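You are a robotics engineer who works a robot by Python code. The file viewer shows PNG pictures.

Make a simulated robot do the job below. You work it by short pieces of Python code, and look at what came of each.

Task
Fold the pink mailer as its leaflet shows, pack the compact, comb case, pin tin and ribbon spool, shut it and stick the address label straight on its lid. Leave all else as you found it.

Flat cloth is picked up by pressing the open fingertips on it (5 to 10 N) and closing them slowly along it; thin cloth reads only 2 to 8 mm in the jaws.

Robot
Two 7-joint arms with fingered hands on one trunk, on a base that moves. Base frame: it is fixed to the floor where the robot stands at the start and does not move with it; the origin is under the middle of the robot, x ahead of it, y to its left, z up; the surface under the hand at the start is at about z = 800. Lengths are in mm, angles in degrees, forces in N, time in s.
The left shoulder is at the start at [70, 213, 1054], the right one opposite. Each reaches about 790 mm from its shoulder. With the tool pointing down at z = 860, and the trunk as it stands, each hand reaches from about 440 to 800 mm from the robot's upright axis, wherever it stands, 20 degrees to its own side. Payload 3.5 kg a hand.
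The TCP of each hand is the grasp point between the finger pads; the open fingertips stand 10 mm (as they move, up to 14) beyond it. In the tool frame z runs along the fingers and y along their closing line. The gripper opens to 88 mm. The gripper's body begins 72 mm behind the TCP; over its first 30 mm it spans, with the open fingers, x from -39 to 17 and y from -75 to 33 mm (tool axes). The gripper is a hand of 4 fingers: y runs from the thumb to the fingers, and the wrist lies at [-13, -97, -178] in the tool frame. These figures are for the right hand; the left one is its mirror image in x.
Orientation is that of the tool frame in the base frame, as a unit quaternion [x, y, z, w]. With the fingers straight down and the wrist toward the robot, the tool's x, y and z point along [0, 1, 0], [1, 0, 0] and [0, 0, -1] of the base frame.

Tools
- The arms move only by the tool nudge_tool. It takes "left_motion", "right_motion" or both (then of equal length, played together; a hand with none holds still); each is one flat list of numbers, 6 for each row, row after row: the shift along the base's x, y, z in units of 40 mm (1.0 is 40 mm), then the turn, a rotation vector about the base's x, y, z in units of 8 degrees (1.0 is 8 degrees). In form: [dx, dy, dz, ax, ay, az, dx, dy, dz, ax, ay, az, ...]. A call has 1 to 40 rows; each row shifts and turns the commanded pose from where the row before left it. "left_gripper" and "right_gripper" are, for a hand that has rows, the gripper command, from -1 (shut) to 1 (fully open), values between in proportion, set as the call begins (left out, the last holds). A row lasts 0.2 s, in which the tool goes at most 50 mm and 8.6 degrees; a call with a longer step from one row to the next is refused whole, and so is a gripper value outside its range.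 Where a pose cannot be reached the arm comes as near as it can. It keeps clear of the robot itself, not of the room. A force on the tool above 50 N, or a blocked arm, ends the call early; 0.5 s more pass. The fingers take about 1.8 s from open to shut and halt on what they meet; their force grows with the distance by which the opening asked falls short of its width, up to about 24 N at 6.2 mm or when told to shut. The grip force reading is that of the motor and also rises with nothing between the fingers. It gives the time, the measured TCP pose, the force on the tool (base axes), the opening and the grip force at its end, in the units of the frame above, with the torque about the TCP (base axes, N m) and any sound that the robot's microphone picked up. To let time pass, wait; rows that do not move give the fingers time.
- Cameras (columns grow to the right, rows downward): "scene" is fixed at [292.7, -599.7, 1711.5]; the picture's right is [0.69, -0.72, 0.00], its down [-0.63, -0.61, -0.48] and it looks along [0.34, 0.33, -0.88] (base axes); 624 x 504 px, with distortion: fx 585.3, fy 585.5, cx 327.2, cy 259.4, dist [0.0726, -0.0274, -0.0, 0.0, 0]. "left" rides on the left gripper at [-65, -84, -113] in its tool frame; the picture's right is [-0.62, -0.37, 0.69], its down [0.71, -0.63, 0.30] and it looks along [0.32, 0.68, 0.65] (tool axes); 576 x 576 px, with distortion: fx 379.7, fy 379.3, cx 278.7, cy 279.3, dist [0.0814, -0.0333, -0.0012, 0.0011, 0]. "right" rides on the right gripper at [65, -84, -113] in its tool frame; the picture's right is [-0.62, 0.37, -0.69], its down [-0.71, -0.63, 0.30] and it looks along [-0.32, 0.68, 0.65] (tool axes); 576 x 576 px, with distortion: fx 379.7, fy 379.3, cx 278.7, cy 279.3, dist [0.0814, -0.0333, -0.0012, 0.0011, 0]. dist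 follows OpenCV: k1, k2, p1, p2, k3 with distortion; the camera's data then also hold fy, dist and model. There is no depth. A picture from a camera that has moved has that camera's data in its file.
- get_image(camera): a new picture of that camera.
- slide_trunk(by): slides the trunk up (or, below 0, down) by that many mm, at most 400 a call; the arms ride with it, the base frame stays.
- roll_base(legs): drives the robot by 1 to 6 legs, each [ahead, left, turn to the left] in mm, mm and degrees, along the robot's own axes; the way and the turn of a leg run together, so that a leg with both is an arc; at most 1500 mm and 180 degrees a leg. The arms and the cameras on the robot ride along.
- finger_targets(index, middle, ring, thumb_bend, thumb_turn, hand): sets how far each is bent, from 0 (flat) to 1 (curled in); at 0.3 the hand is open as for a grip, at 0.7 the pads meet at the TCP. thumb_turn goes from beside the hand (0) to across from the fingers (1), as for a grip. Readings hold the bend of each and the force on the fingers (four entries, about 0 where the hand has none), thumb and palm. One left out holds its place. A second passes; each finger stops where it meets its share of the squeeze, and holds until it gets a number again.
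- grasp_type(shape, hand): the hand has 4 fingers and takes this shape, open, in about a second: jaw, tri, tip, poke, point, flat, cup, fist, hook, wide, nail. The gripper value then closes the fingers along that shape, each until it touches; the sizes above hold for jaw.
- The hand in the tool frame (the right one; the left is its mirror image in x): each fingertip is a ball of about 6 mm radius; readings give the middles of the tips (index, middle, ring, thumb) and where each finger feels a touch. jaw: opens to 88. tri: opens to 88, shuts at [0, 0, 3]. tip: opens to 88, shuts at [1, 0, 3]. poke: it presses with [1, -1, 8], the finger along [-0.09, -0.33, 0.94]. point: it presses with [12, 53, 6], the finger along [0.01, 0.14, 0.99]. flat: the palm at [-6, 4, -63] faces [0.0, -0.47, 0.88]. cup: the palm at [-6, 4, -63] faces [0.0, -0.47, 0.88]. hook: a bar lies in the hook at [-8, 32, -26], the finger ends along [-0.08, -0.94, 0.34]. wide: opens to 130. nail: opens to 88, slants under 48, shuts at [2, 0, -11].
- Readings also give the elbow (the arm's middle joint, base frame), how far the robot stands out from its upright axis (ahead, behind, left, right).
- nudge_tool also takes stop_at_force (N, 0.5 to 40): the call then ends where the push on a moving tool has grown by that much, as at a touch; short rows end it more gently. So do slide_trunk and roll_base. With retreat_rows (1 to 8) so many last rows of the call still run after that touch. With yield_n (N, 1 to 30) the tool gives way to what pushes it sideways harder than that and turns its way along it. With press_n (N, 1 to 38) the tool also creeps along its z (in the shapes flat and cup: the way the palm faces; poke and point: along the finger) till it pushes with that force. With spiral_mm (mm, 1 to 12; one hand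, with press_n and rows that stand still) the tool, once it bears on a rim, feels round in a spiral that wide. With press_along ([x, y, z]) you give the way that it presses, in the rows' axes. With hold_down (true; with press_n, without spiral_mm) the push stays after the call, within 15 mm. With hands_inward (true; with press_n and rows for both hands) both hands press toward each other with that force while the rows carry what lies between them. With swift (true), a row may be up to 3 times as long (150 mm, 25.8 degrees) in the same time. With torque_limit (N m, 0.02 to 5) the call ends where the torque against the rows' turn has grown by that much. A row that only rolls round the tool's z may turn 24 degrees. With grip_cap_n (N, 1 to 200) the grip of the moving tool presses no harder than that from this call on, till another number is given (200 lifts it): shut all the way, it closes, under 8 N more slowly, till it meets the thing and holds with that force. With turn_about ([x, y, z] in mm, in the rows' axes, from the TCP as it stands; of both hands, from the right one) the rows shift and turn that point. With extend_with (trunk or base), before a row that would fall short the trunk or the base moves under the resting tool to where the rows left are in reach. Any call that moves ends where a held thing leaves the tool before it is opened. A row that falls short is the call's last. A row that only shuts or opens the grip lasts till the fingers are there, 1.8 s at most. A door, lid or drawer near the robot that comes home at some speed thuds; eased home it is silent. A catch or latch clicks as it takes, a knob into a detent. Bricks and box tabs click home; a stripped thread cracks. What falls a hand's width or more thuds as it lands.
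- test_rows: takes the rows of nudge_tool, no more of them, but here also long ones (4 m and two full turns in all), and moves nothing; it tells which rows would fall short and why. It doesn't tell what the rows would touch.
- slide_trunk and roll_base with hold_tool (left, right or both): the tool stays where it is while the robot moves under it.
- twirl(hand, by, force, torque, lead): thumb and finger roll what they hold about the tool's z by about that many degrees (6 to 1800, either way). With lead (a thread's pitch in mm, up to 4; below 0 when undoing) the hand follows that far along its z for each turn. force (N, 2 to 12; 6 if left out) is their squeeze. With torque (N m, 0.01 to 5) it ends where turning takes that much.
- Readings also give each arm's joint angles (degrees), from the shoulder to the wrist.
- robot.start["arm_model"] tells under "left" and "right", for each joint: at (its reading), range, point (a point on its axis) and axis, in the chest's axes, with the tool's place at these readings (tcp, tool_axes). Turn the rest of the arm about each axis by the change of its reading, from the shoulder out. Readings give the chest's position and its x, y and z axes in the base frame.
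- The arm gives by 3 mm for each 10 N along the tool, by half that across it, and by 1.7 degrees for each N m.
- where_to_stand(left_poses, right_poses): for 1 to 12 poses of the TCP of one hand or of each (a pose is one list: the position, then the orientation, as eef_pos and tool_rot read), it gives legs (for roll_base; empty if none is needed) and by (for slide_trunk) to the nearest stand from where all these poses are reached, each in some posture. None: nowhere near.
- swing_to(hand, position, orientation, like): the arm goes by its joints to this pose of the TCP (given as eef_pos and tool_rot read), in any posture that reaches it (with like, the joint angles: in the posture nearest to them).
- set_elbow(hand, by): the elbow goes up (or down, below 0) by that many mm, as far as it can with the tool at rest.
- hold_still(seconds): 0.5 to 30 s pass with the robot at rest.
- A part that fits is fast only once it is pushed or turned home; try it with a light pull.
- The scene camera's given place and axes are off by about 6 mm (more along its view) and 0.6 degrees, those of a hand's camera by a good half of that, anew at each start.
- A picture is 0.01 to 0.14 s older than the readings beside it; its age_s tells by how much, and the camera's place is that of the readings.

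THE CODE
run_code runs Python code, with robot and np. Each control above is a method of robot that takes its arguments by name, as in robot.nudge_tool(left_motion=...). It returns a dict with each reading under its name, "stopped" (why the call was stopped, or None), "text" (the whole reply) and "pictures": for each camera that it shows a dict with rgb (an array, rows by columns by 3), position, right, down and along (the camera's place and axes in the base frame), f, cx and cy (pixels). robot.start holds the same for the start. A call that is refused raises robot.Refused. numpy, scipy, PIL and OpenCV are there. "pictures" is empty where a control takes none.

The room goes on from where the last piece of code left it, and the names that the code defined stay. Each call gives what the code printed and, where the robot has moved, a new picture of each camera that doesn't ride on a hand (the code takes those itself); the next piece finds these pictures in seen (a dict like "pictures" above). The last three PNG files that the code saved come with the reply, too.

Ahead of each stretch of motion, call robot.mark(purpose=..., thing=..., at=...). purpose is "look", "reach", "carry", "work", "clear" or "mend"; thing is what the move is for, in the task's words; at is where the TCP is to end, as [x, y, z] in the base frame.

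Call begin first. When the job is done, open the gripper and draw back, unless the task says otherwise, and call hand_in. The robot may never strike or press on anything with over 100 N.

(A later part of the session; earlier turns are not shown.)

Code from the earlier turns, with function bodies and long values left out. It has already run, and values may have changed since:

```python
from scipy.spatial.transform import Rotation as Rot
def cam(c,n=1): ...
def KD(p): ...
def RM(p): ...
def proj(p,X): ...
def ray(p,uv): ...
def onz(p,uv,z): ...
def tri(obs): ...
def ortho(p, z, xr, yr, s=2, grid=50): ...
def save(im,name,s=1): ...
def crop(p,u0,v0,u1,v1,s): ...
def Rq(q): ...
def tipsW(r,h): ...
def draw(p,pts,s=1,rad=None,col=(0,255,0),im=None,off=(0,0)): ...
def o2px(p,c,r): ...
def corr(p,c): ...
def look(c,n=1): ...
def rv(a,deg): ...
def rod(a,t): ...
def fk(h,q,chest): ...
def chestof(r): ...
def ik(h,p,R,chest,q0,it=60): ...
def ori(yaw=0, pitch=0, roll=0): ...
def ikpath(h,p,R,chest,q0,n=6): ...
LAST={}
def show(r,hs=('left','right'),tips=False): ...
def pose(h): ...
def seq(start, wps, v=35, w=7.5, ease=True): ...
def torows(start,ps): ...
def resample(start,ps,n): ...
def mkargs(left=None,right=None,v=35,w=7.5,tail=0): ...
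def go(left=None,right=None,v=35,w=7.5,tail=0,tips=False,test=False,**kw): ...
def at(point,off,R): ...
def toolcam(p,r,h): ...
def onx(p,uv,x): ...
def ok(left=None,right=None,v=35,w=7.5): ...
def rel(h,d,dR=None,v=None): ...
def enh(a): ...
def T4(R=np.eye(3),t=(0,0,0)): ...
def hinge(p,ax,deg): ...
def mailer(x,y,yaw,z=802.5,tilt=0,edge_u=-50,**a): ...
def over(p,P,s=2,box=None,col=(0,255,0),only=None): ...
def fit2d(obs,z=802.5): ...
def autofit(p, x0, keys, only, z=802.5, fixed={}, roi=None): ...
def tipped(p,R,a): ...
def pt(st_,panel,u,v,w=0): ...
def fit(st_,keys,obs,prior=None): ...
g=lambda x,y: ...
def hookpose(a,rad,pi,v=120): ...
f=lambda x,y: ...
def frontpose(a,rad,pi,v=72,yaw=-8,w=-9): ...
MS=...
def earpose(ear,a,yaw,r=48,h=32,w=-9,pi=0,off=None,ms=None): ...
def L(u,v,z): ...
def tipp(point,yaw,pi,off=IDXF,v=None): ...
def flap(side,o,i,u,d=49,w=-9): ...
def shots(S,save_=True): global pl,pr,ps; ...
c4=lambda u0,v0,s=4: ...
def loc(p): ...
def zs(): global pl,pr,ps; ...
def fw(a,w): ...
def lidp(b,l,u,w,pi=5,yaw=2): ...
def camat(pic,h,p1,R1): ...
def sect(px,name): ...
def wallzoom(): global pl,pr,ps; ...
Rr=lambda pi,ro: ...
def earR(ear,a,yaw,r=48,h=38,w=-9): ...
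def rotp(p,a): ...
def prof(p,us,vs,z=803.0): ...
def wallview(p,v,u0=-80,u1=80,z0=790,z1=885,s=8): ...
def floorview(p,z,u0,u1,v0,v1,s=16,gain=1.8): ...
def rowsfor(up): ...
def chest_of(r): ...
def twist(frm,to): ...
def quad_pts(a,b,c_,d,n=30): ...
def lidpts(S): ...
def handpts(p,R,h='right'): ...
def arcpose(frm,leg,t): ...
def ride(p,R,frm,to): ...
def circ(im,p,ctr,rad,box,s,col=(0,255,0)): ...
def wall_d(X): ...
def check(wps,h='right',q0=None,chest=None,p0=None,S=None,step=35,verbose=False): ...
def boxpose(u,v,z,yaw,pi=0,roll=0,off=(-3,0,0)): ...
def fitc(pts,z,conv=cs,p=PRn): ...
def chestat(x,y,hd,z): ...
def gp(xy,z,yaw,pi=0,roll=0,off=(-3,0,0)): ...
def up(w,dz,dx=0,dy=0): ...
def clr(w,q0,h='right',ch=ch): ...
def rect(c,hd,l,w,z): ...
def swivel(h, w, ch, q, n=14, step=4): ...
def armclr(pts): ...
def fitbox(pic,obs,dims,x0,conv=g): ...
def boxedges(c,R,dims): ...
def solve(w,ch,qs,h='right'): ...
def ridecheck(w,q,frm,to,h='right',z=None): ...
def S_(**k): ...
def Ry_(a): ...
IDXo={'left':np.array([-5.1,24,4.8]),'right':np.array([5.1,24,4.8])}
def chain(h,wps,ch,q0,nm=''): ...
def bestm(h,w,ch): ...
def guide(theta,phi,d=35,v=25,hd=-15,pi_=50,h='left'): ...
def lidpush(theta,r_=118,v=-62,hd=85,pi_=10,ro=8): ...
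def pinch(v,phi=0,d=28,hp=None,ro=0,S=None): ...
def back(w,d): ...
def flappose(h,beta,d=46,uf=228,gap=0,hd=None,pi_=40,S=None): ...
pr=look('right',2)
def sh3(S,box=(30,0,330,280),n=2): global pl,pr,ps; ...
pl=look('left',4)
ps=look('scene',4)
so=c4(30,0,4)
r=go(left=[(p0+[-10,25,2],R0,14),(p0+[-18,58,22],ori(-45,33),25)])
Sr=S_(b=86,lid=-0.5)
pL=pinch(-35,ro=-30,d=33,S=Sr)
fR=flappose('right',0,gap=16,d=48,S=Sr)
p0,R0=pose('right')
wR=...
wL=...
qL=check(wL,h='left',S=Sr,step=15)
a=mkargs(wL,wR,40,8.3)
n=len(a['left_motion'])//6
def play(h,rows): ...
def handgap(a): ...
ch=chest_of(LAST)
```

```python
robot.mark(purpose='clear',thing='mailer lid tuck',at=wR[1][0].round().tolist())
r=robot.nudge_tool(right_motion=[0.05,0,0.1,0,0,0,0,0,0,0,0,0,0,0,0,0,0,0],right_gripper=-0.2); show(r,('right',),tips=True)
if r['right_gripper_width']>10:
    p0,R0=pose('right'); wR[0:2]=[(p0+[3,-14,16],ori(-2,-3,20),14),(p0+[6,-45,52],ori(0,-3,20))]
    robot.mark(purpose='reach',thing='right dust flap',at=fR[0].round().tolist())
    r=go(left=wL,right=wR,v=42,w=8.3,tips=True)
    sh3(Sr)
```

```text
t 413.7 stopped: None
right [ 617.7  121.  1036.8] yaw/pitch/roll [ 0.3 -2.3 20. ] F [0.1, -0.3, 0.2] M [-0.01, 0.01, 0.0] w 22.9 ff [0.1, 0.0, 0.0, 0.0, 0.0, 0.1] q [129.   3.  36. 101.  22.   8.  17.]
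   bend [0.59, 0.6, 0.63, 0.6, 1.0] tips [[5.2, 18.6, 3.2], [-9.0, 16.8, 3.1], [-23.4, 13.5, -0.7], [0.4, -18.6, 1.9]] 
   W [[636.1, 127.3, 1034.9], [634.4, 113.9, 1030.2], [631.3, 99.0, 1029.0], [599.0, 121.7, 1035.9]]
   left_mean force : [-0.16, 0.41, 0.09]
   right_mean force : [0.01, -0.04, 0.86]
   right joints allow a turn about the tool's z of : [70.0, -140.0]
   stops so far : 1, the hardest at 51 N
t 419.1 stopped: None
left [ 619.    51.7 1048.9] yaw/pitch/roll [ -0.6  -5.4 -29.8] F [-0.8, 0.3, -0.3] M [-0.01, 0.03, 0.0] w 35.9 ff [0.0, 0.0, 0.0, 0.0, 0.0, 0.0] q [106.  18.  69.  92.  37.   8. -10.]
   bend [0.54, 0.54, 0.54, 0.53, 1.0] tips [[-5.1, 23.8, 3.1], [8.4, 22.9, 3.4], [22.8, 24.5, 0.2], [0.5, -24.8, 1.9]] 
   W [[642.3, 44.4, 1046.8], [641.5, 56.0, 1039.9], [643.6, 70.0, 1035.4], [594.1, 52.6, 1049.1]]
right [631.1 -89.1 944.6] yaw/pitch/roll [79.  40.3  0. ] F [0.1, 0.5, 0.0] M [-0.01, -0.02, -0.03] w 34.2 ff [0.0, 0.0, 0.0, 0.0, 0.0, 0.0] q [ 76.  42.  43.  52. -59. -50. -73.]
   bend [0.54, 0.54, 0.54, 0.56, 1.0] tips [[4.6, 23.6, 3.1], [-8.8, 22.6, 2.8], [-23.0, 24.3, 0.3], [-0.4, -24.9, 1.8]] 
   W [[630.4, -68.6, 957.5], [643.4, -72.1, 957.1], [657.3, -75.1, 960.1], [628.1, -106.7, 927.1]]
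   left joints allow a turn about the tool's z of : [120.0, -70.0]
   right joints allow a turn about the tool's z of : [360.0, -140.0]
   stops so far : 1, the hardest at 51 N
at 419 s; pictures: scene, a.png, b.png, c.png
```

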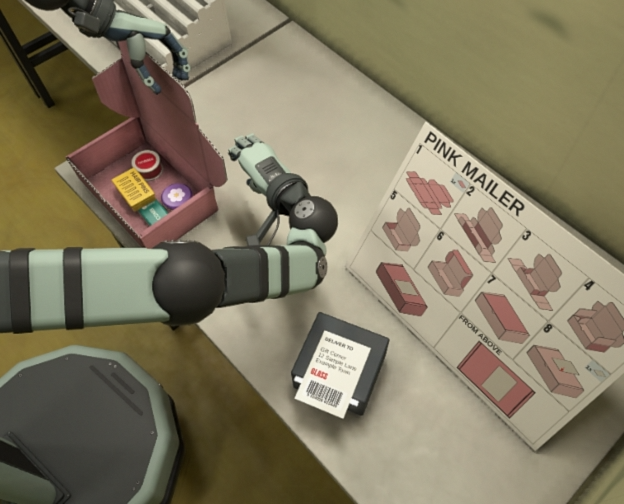

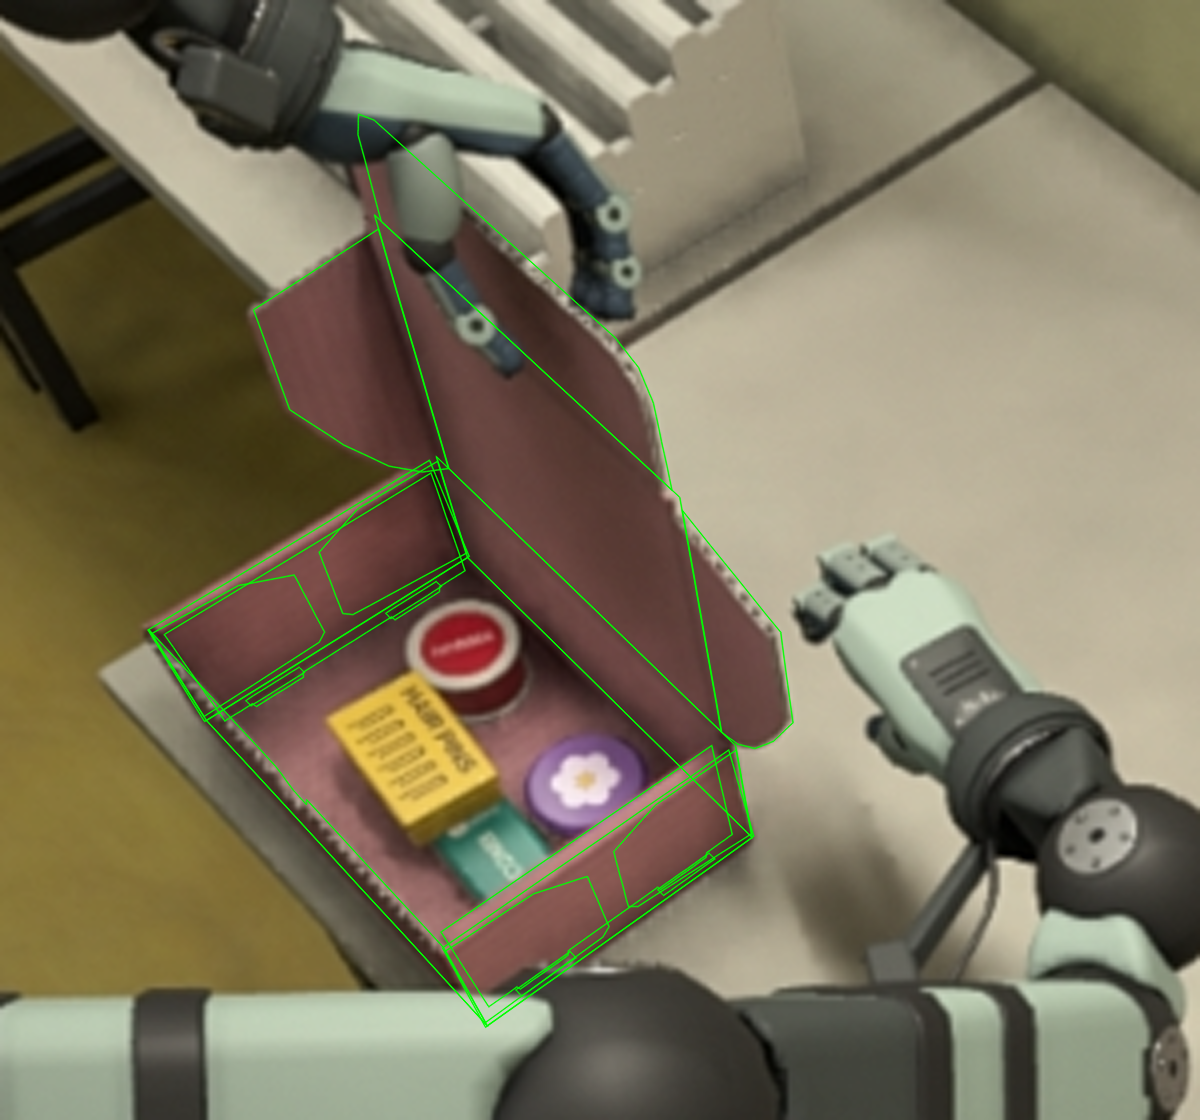

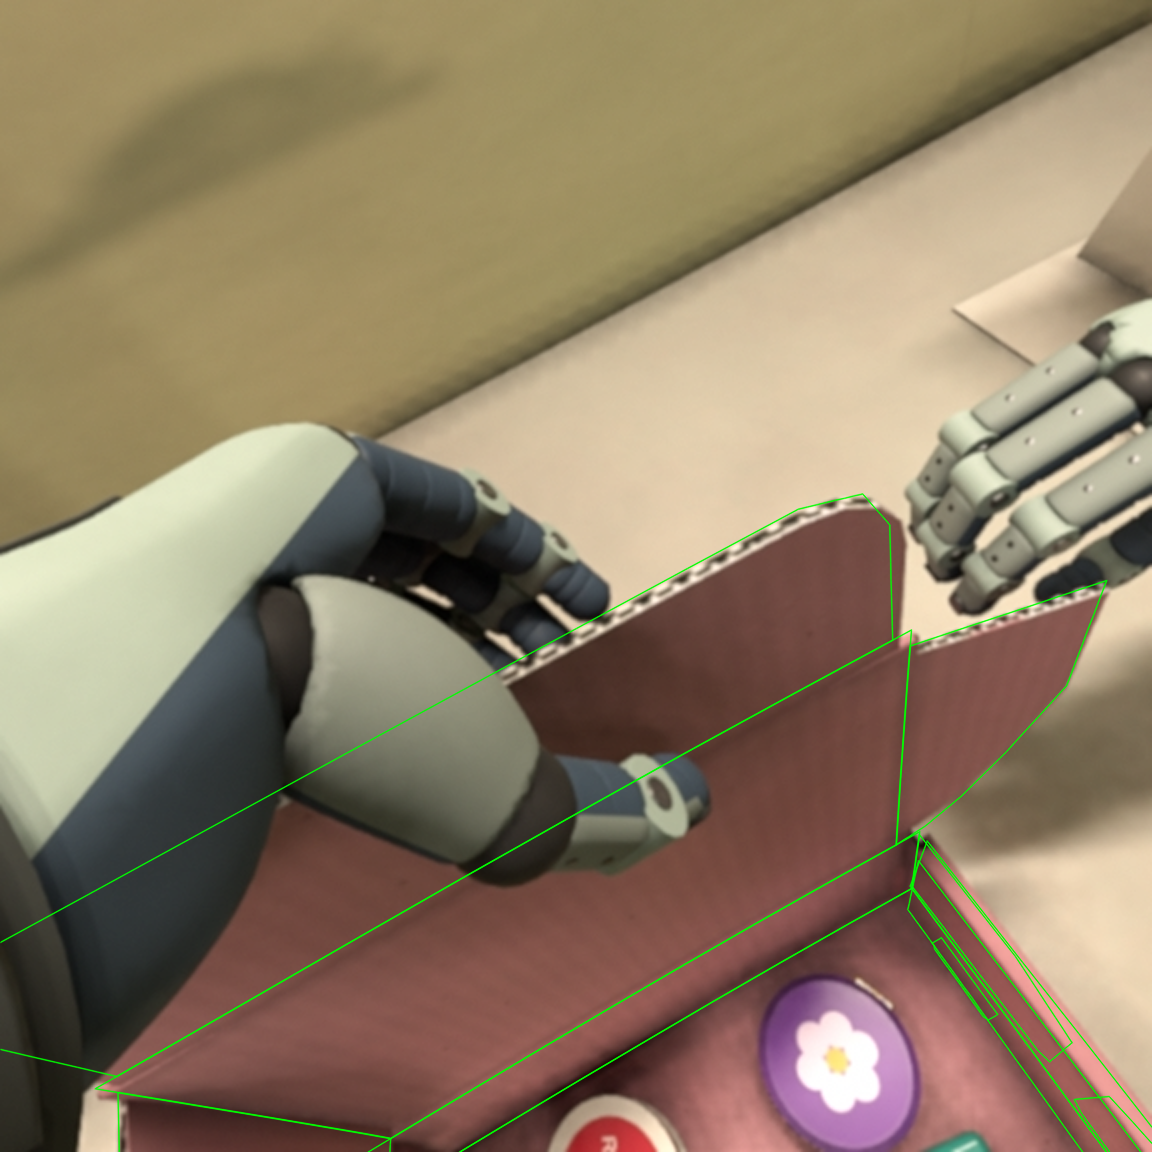

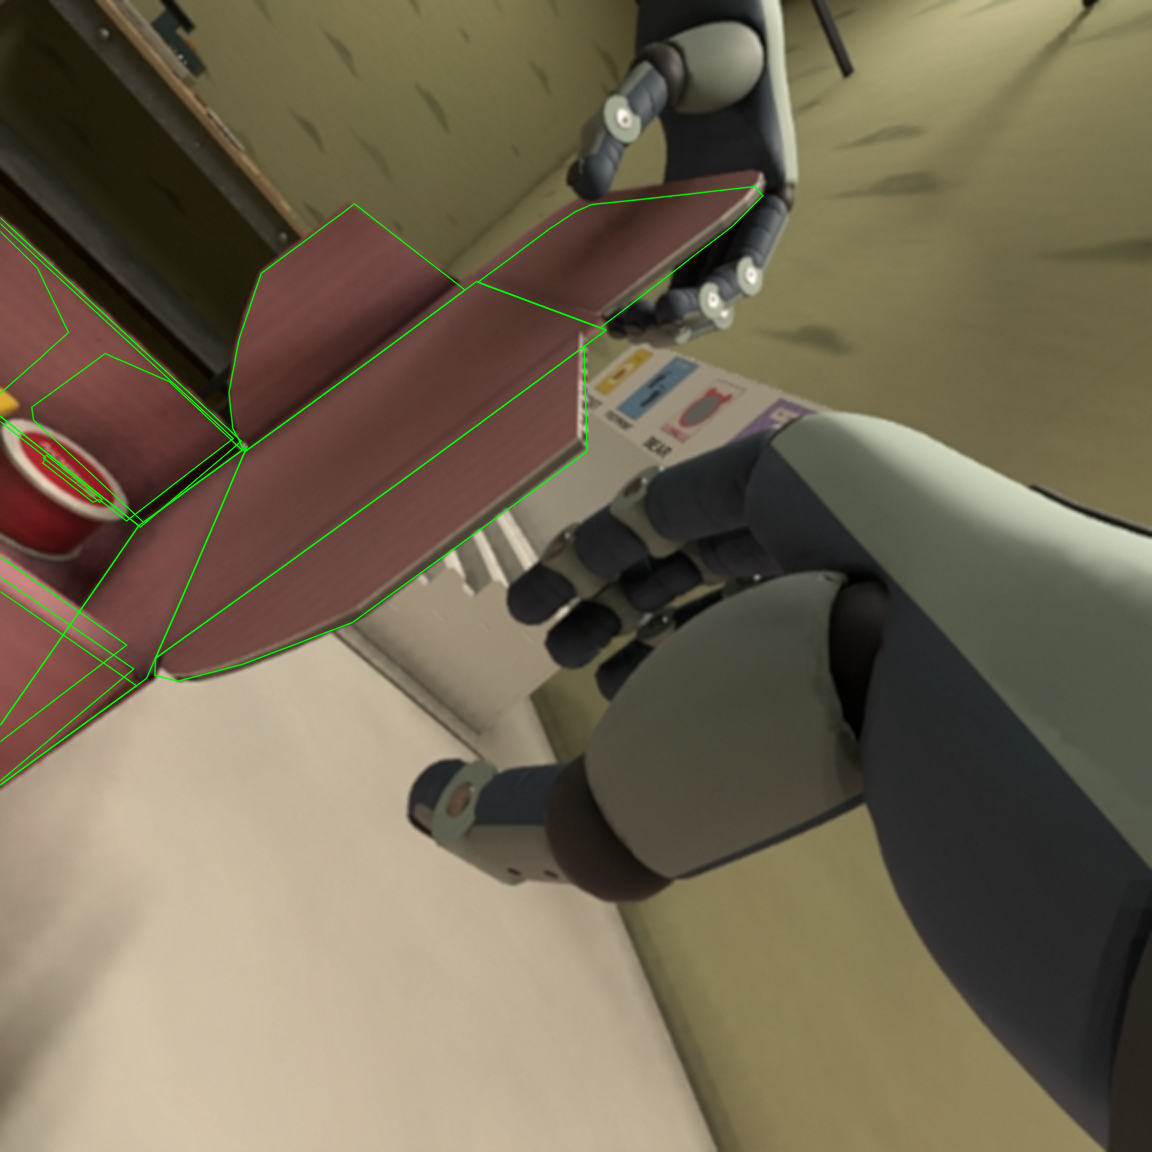

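```python
robot.mark(purpose='reach',thing='mailer lid tuck',at=[617,52,1044])
r=robot.nudge_tool(left_motion=[0]*6,left_gripper=-1,grip_cap_n=200); show(r,('left',),tips=True)
p0,R0=pose('left')
r=go(left=[(p0+[-2,0,-7.5],ori(-0.5,-3.5,-30),2.5)],stop_at_force=11,tail=2,tips=True)
sh3(S_(b=86,lid=1))
```

```text
t 421.2 stopped: None
left [ 619.1   51.5 1048.7] yaw/pitch/roll [ -0.7  -5.3 -29.8] F [-0.2, -0.8, 0.3] M [0.05, -0.05, -0.1] w 0.0 ff [6.4, 5.1, 4.2, 0.0, 15.4, 0.0] q [106.  18.  69.  92.  37.   8. -10.]
   bend [0.71, 0.71, 0.7, 0.7, 1.0] tips [[-5.3, 2.3, 2.7], [8.9, 3.1, 3.0], [22.7, 3.1, 1.3], [0.2, -6.5, 3.3]] 
   W [[621.1, 45.4, 1048.8], [622.0, 57.6, 1041.4], [622.3, 70.4, 1036.0], [612.3, 50.4, 1046.3]]
   left_mean force : [0.12, -0.1, 0.17]
   left_touch : [[-5.0, -0.7, 2.4], [8.2, 0.3, 2.6], [22.9, -0.8, 1.0], [-0.6, -3.0, 3.0]]
   right_mean force : [0.09, -0.02, 0.08]
   left joints allow a turn about the tool's z of : [120.0, -70.0]
   stops so far : 1, the hardest at 51 N
t 422.7 stopped: None
left [ 618.9   50.6 1047.3] yaw/pitch/roll [ -0.7  -3.3 -30.6] F [1.8, 0.7, 10.1] M [0.05, -0.01, -0.15] w 0.0 ff [12.0, 8.8, 4.9, 0.0, 25.7, 0.1] q [106.  18.  68.  94.  36.  12. -10.]
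   bend [0.71, 0.71, 0.71, 0.7, 1.0] tips [[-4.1, 4.1, 3.4], [10.1, 2.5, 3.3], [23.3, 0.6, 0.3], [0.4, -6.2, 2.9]] 
   W [[622.7, 45.2, 1046.3], [621.3, 57.5, 1039.2], [619.7, 70.5, 1035.1], [612.5, 49.7, 1044.9]]
right [630.6 -89.  944.8] yaw/pitch/roll [78.9 40.4  0.1] F [0.4, 0.7, 0.0] M [0.0, 0.03, 0.0] w 34.2 ff [0.1, 0.1, 0.0, 0.0, 0.0, 0.0] q [ 76.  42.  44.  52. -59. -50. -72.]
   bend [0.54, 0.54, 0.54, 0.56, 1.0] tips [[4.6, 23.6, 3.1], [-8.8, 22.6, 2.8], [-23.0, 24.3, 0.3], [-0.4, -24.9, 1.8]] 
   W [[629.9, -68.5, 957.8], [642.9, -72.0, 957.3], [656.8, -75.1, 960.3], [627.5, -106.5, 927.3]]
   left_mean force : [1.22, 1.23, 9.71]
   left_touch : [[-3.5, 1.0, 1.5], [9.6, -0.7, 2.9], [22.7, -1.9, -0.1], [-0.2, -3.2, 1.9]]
   right_mean force : [-0.05, 0.27, 0.16]
   left joints allow a turn about the tool's z of : [120.0, -70.0]
   stops so far : 1, the hardest at 51 N
at 423 s; pictures: scene, a.png, b.png, c.png
```

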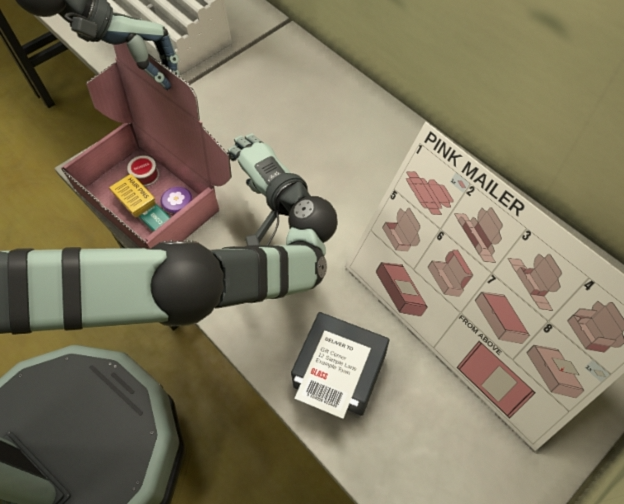

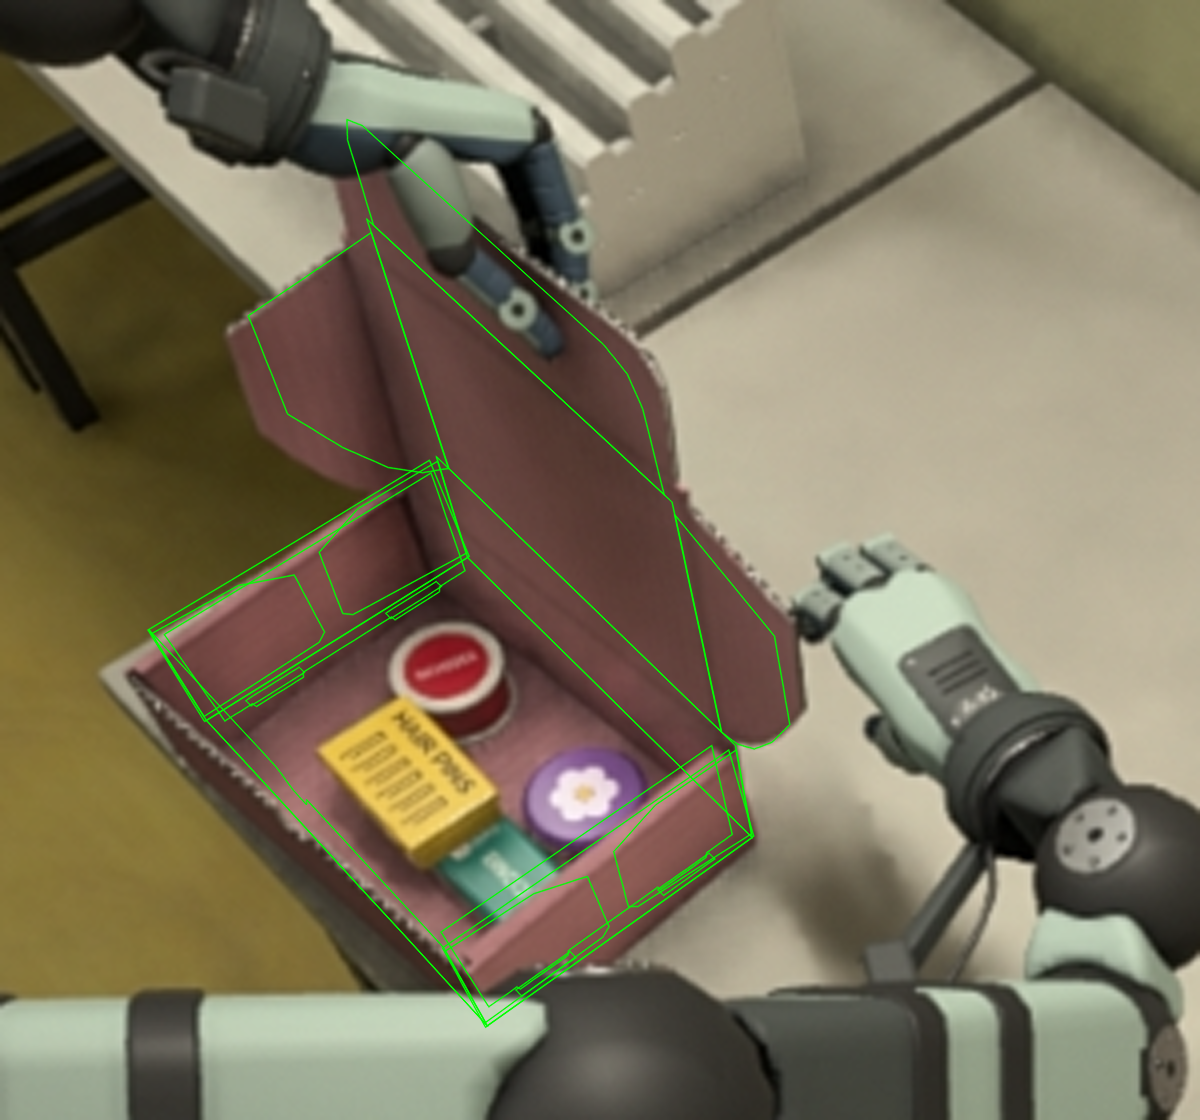

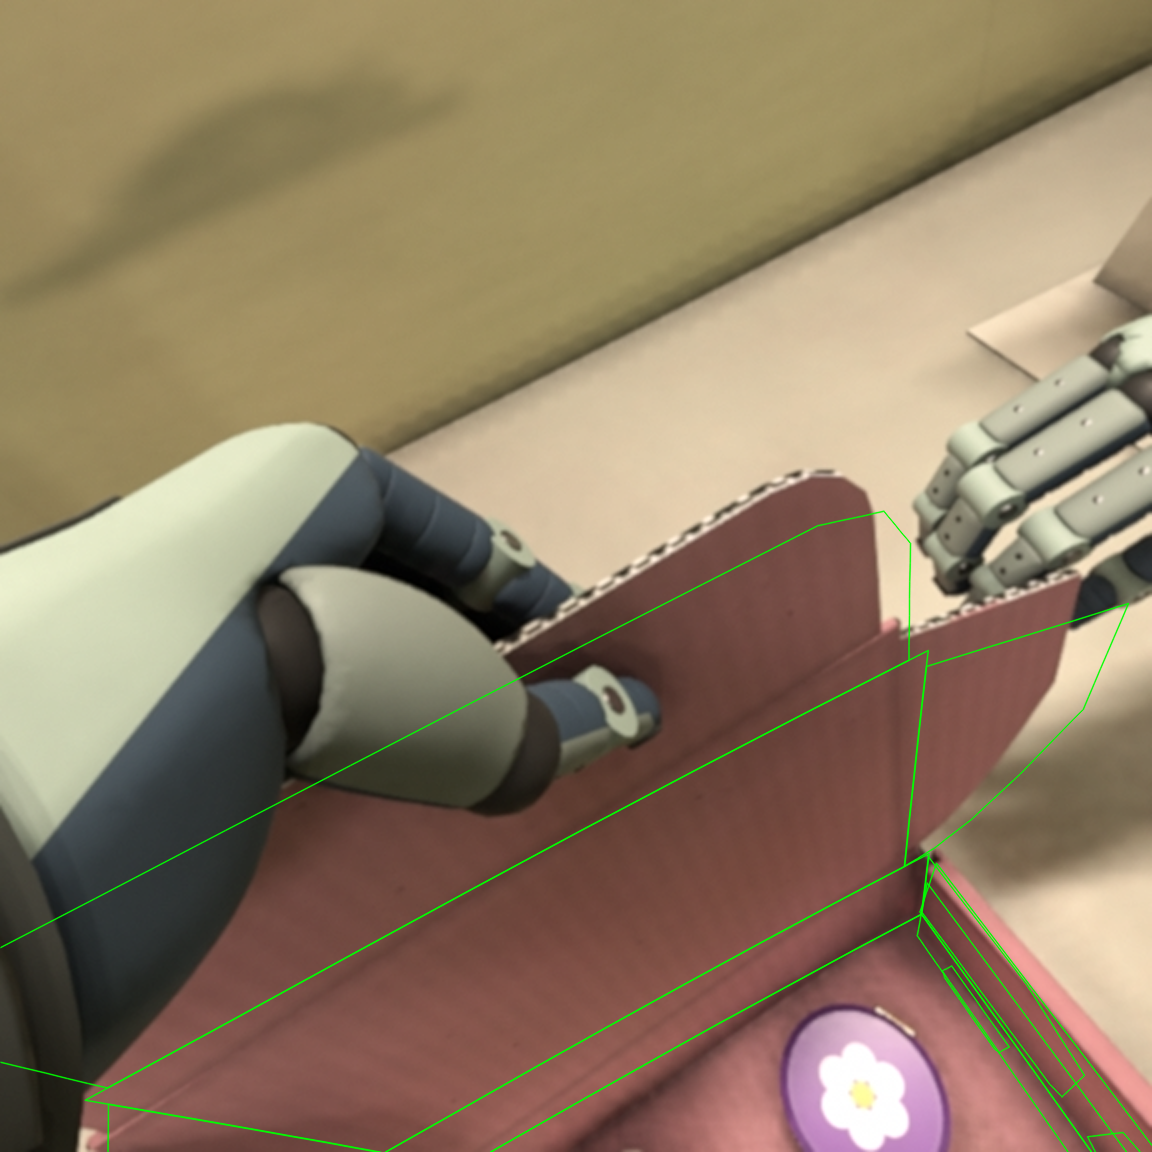

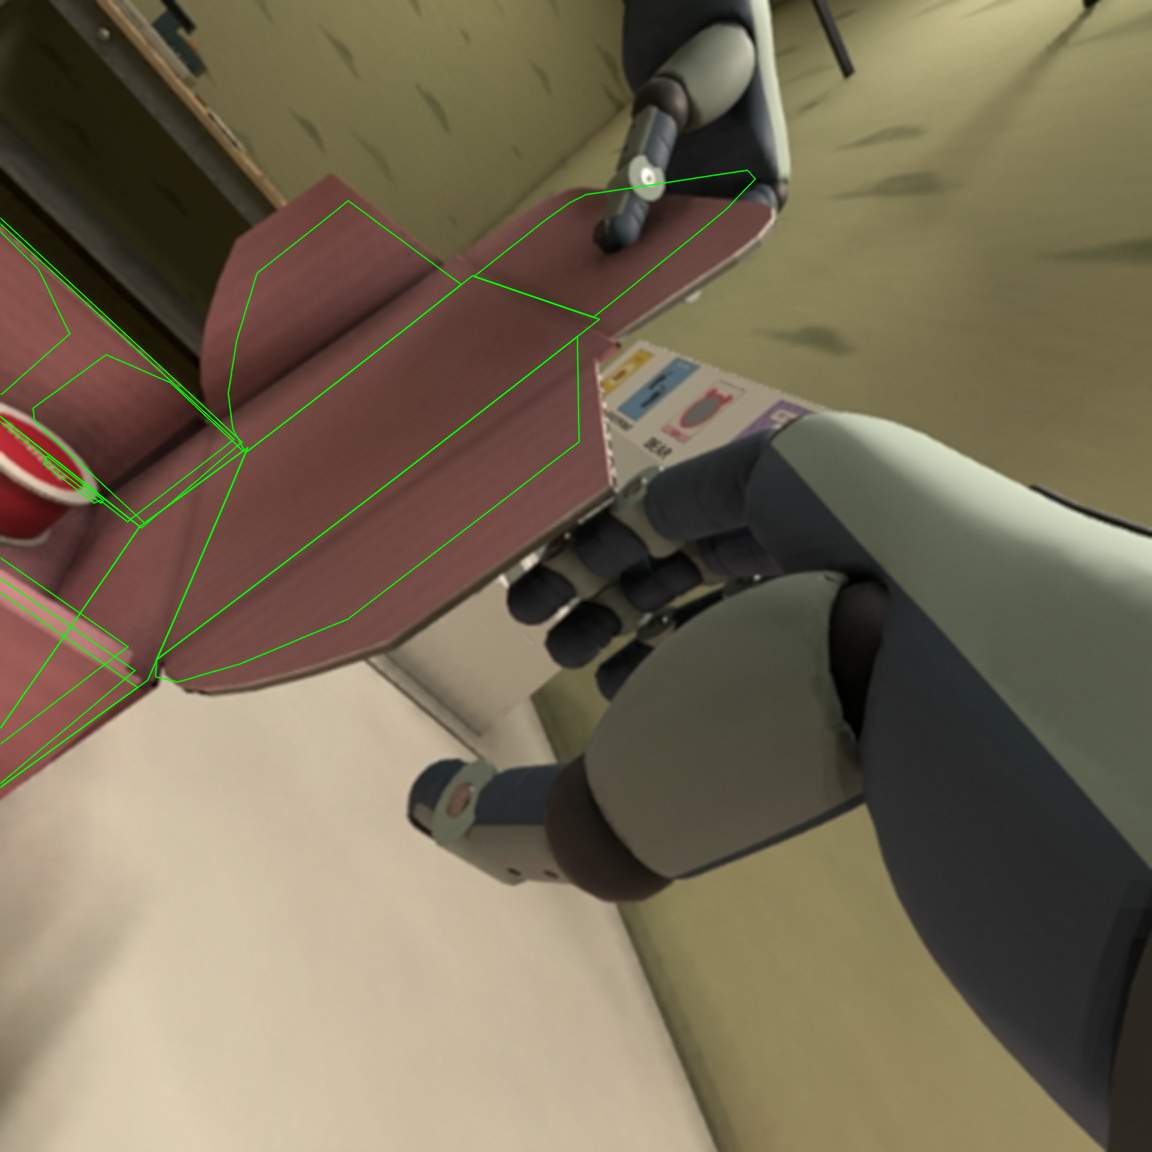

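```python
obs=[('front',(-142,114),ps,so(133,678)),('front',(-142,-114),ps,so(466,965)),('floor',(75,-117),ps,so(757,840)),('lid',(285,-104),ps,so(682,490)),('dR',(258,-163),ps,so(797,612)),('dR',(203,-163),ps,so(805,712)),('dL',(258,163),ps,so(228,333)),('lid',(142,104),ps,so(405,495)),
('lid',(285,-104),pl,g(893,622)),('dR',(258,-163),pl,g(1078,575)),('dR',(203,-163),pl,g(1055,680)),('lid',(285,104),pl,g(90,1138)),
('lid',(285,-104),pr,g(617,344)),('dR',(258,-163),pr,g(613,487)),('dR',(203,-163),pr,g(392,646)),('lid',(142,-104),pr,g(168,660)),('dL',(258,163),pr,g(332,175)),('dL',(203,163),pr,g(237,240)),('tuck',(346,-78),pr,g(758,205))]
S1=fit(S_(dR=0,t=0),['x','y','yaw','b','lid','t','dL'],obs)
save(over(ps,mailer(**S1)[0],4,(30,0,330,280)),'a.png',1); save(over(pr,mailer(**S1)[0],2),'b.png',1)
```

```text
{'x': 517.7, 'y': 79.7, 'yaw': 2.4, 'tilt': 0, 'b': 86.0, 'lid': -2.9, 'f': 89.5, 'feL': 90, 'beL': 90, 'oL': 90, 'iL': 180, 'beR': 90, 'feR': 90, 'oR': 90, 'iR': 180, 'dL': 78.5, 'dR': 0, 't': 1.2} res [3.1 0.5 1.3 2.9 1.6 0.9 0.9 4.6 0.5 0.9 1.9 2.9 1.7 1.  2.1 2.7 2.1 1.9 0.1]
at 423 s; pictures: a.png, b.png
```

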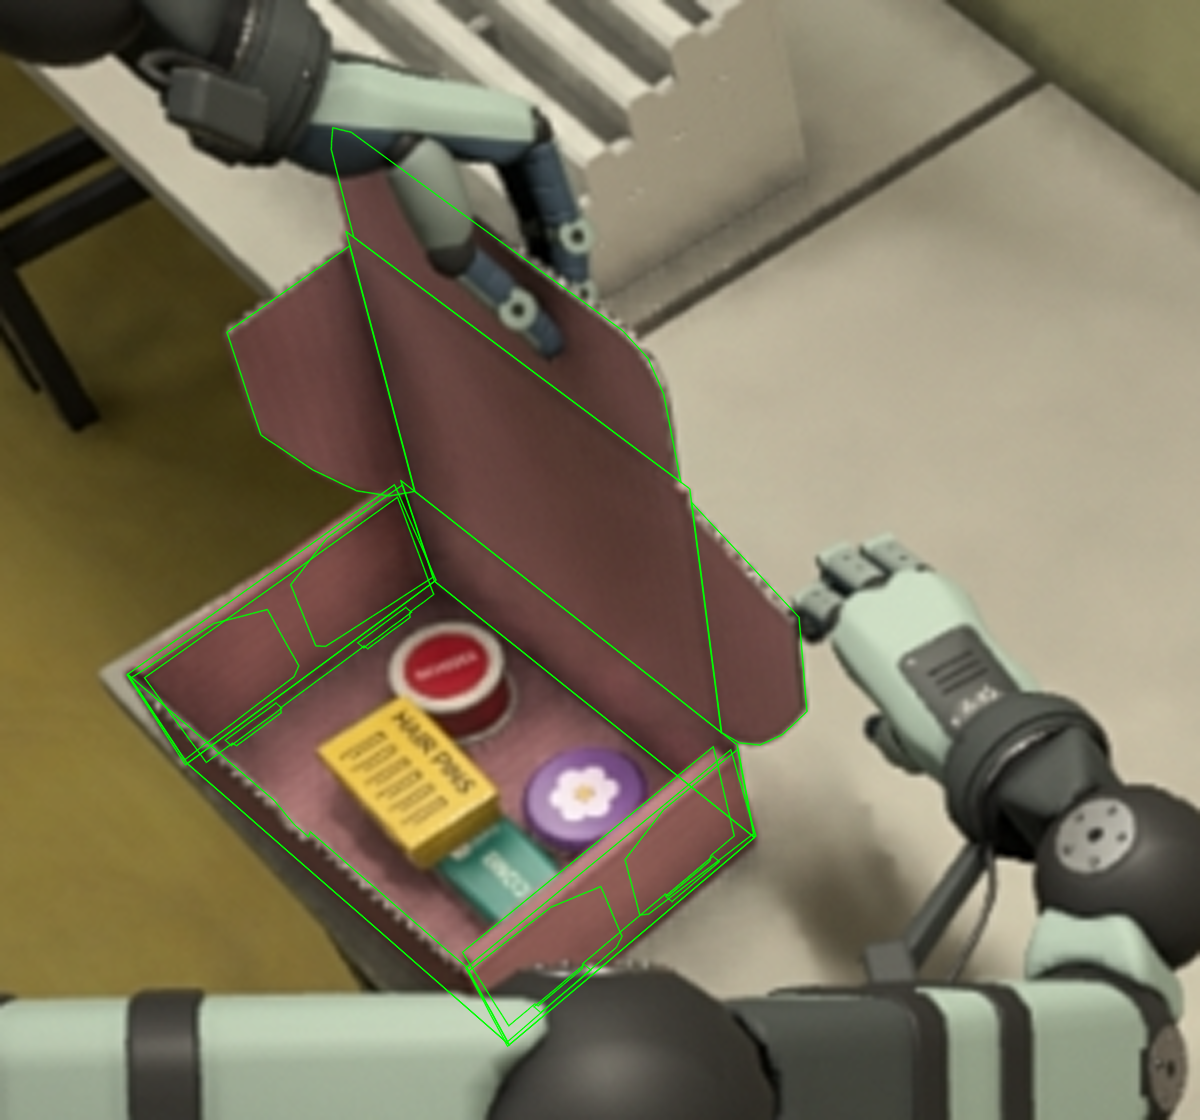

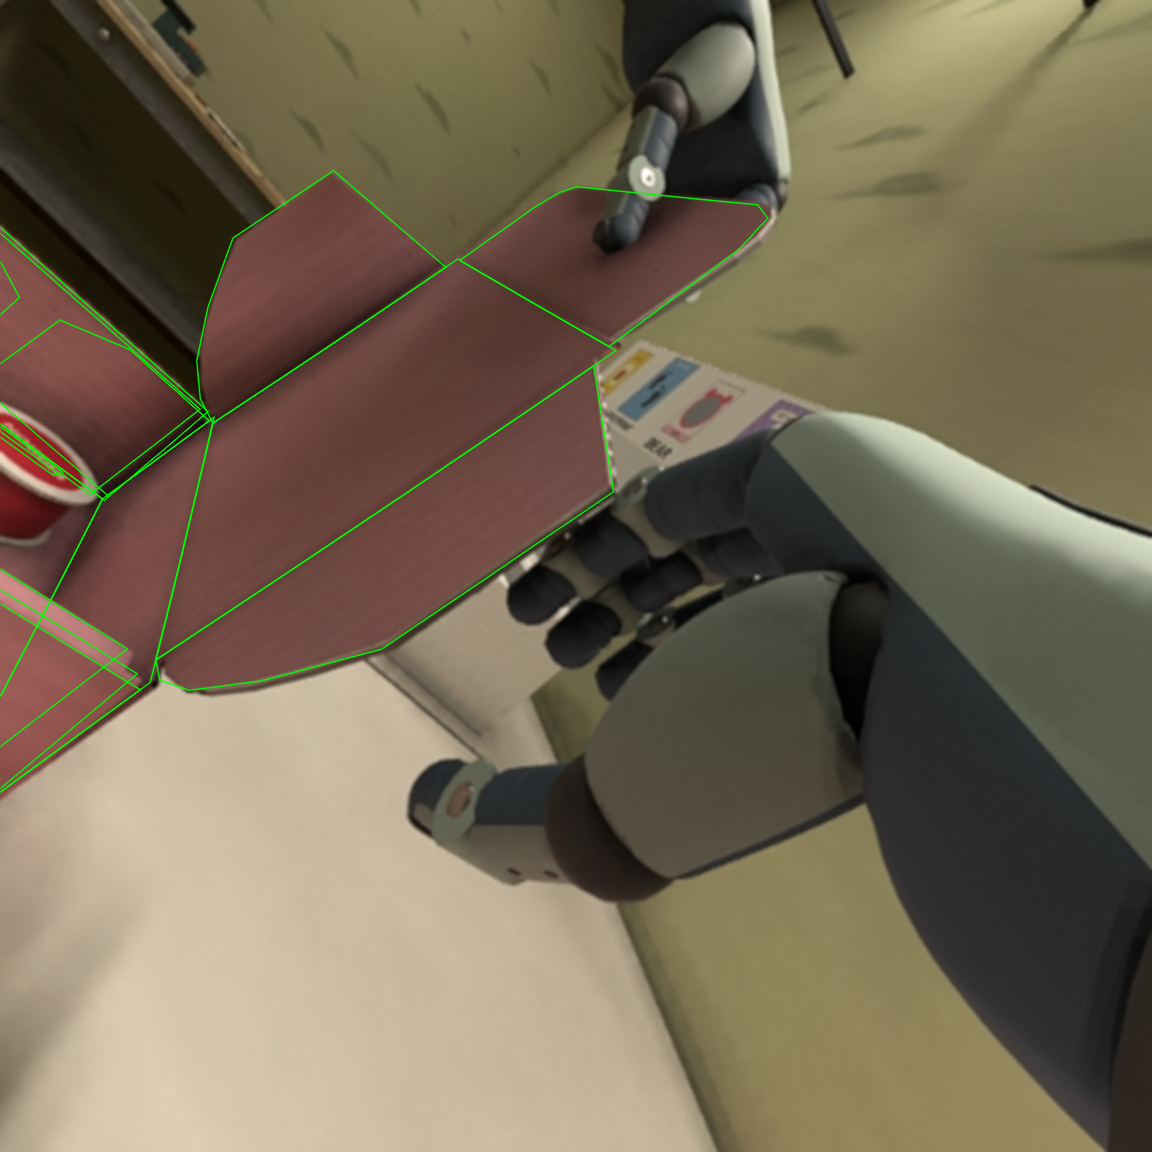

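```python
MS.update(S1); MS.update(t=0); P_,M_=mailer(**MS); IDXo['right']=np.array([4.6,23.6,3.1])
robot.mark(purpose='work',thing='right dust flap',at=flappose('right',124)[0].round().tolist())
wR=[flappose('right',b,d=48)+(10,) for b in (3,16,29,42,55)]
wR2=[flappose('right',b,d=48)+(12,) for b in (68,82,96,110,124)]
print(ok(right=wR+wR2,v=12))
r=go(right=wR,v=10,tips=False); print(r.get('right_touch'))
sh3(S_(dR=54))
```

```text
True
t 425.1 stopped: None
left [ 618.4   50.4 1047.2] yaw/pitch/roll [ -0.6  -3.4 -30.5] F [-0.4, 1.7, 9.8] M [-0.02, 0.01, -0.13] w 0.0 ff [12.3, 7.7, 4.8, 0.0, 26.5, 0.0] q [106.  18.  68.  94.  36.  12. -10.]
right [577.6 -76.7 944.6] yaw/pitch/roll [81.7 39.7  0.1] F [2.5, -1.9, 0.0] M [0.02, 0.02, -0.08] w 35.6 ff [2.4, 0.0, 0.0, 0.0, 0.0, 0.0] q [ 89.  43.  22.  71. -64. -39. -79.]
   left_touch : [[-4.0, 0.7, 2.0], [9.3, -1.0, 2.7], [23.6, -3.2, -0.9], [0.5, -2.9, 1.7]]
   right_touch : [[9.2, 28.2, 5.4], None, None, None]
   right joints allow a turn about the tool's z of : [320.0, -100.0]
   stops so far : 1, the hardest at 51 N
[[9.2, 28.2, 5.4], None, None, None]
at 425 s; pictures: scene, a.png, b.png, c.png
```

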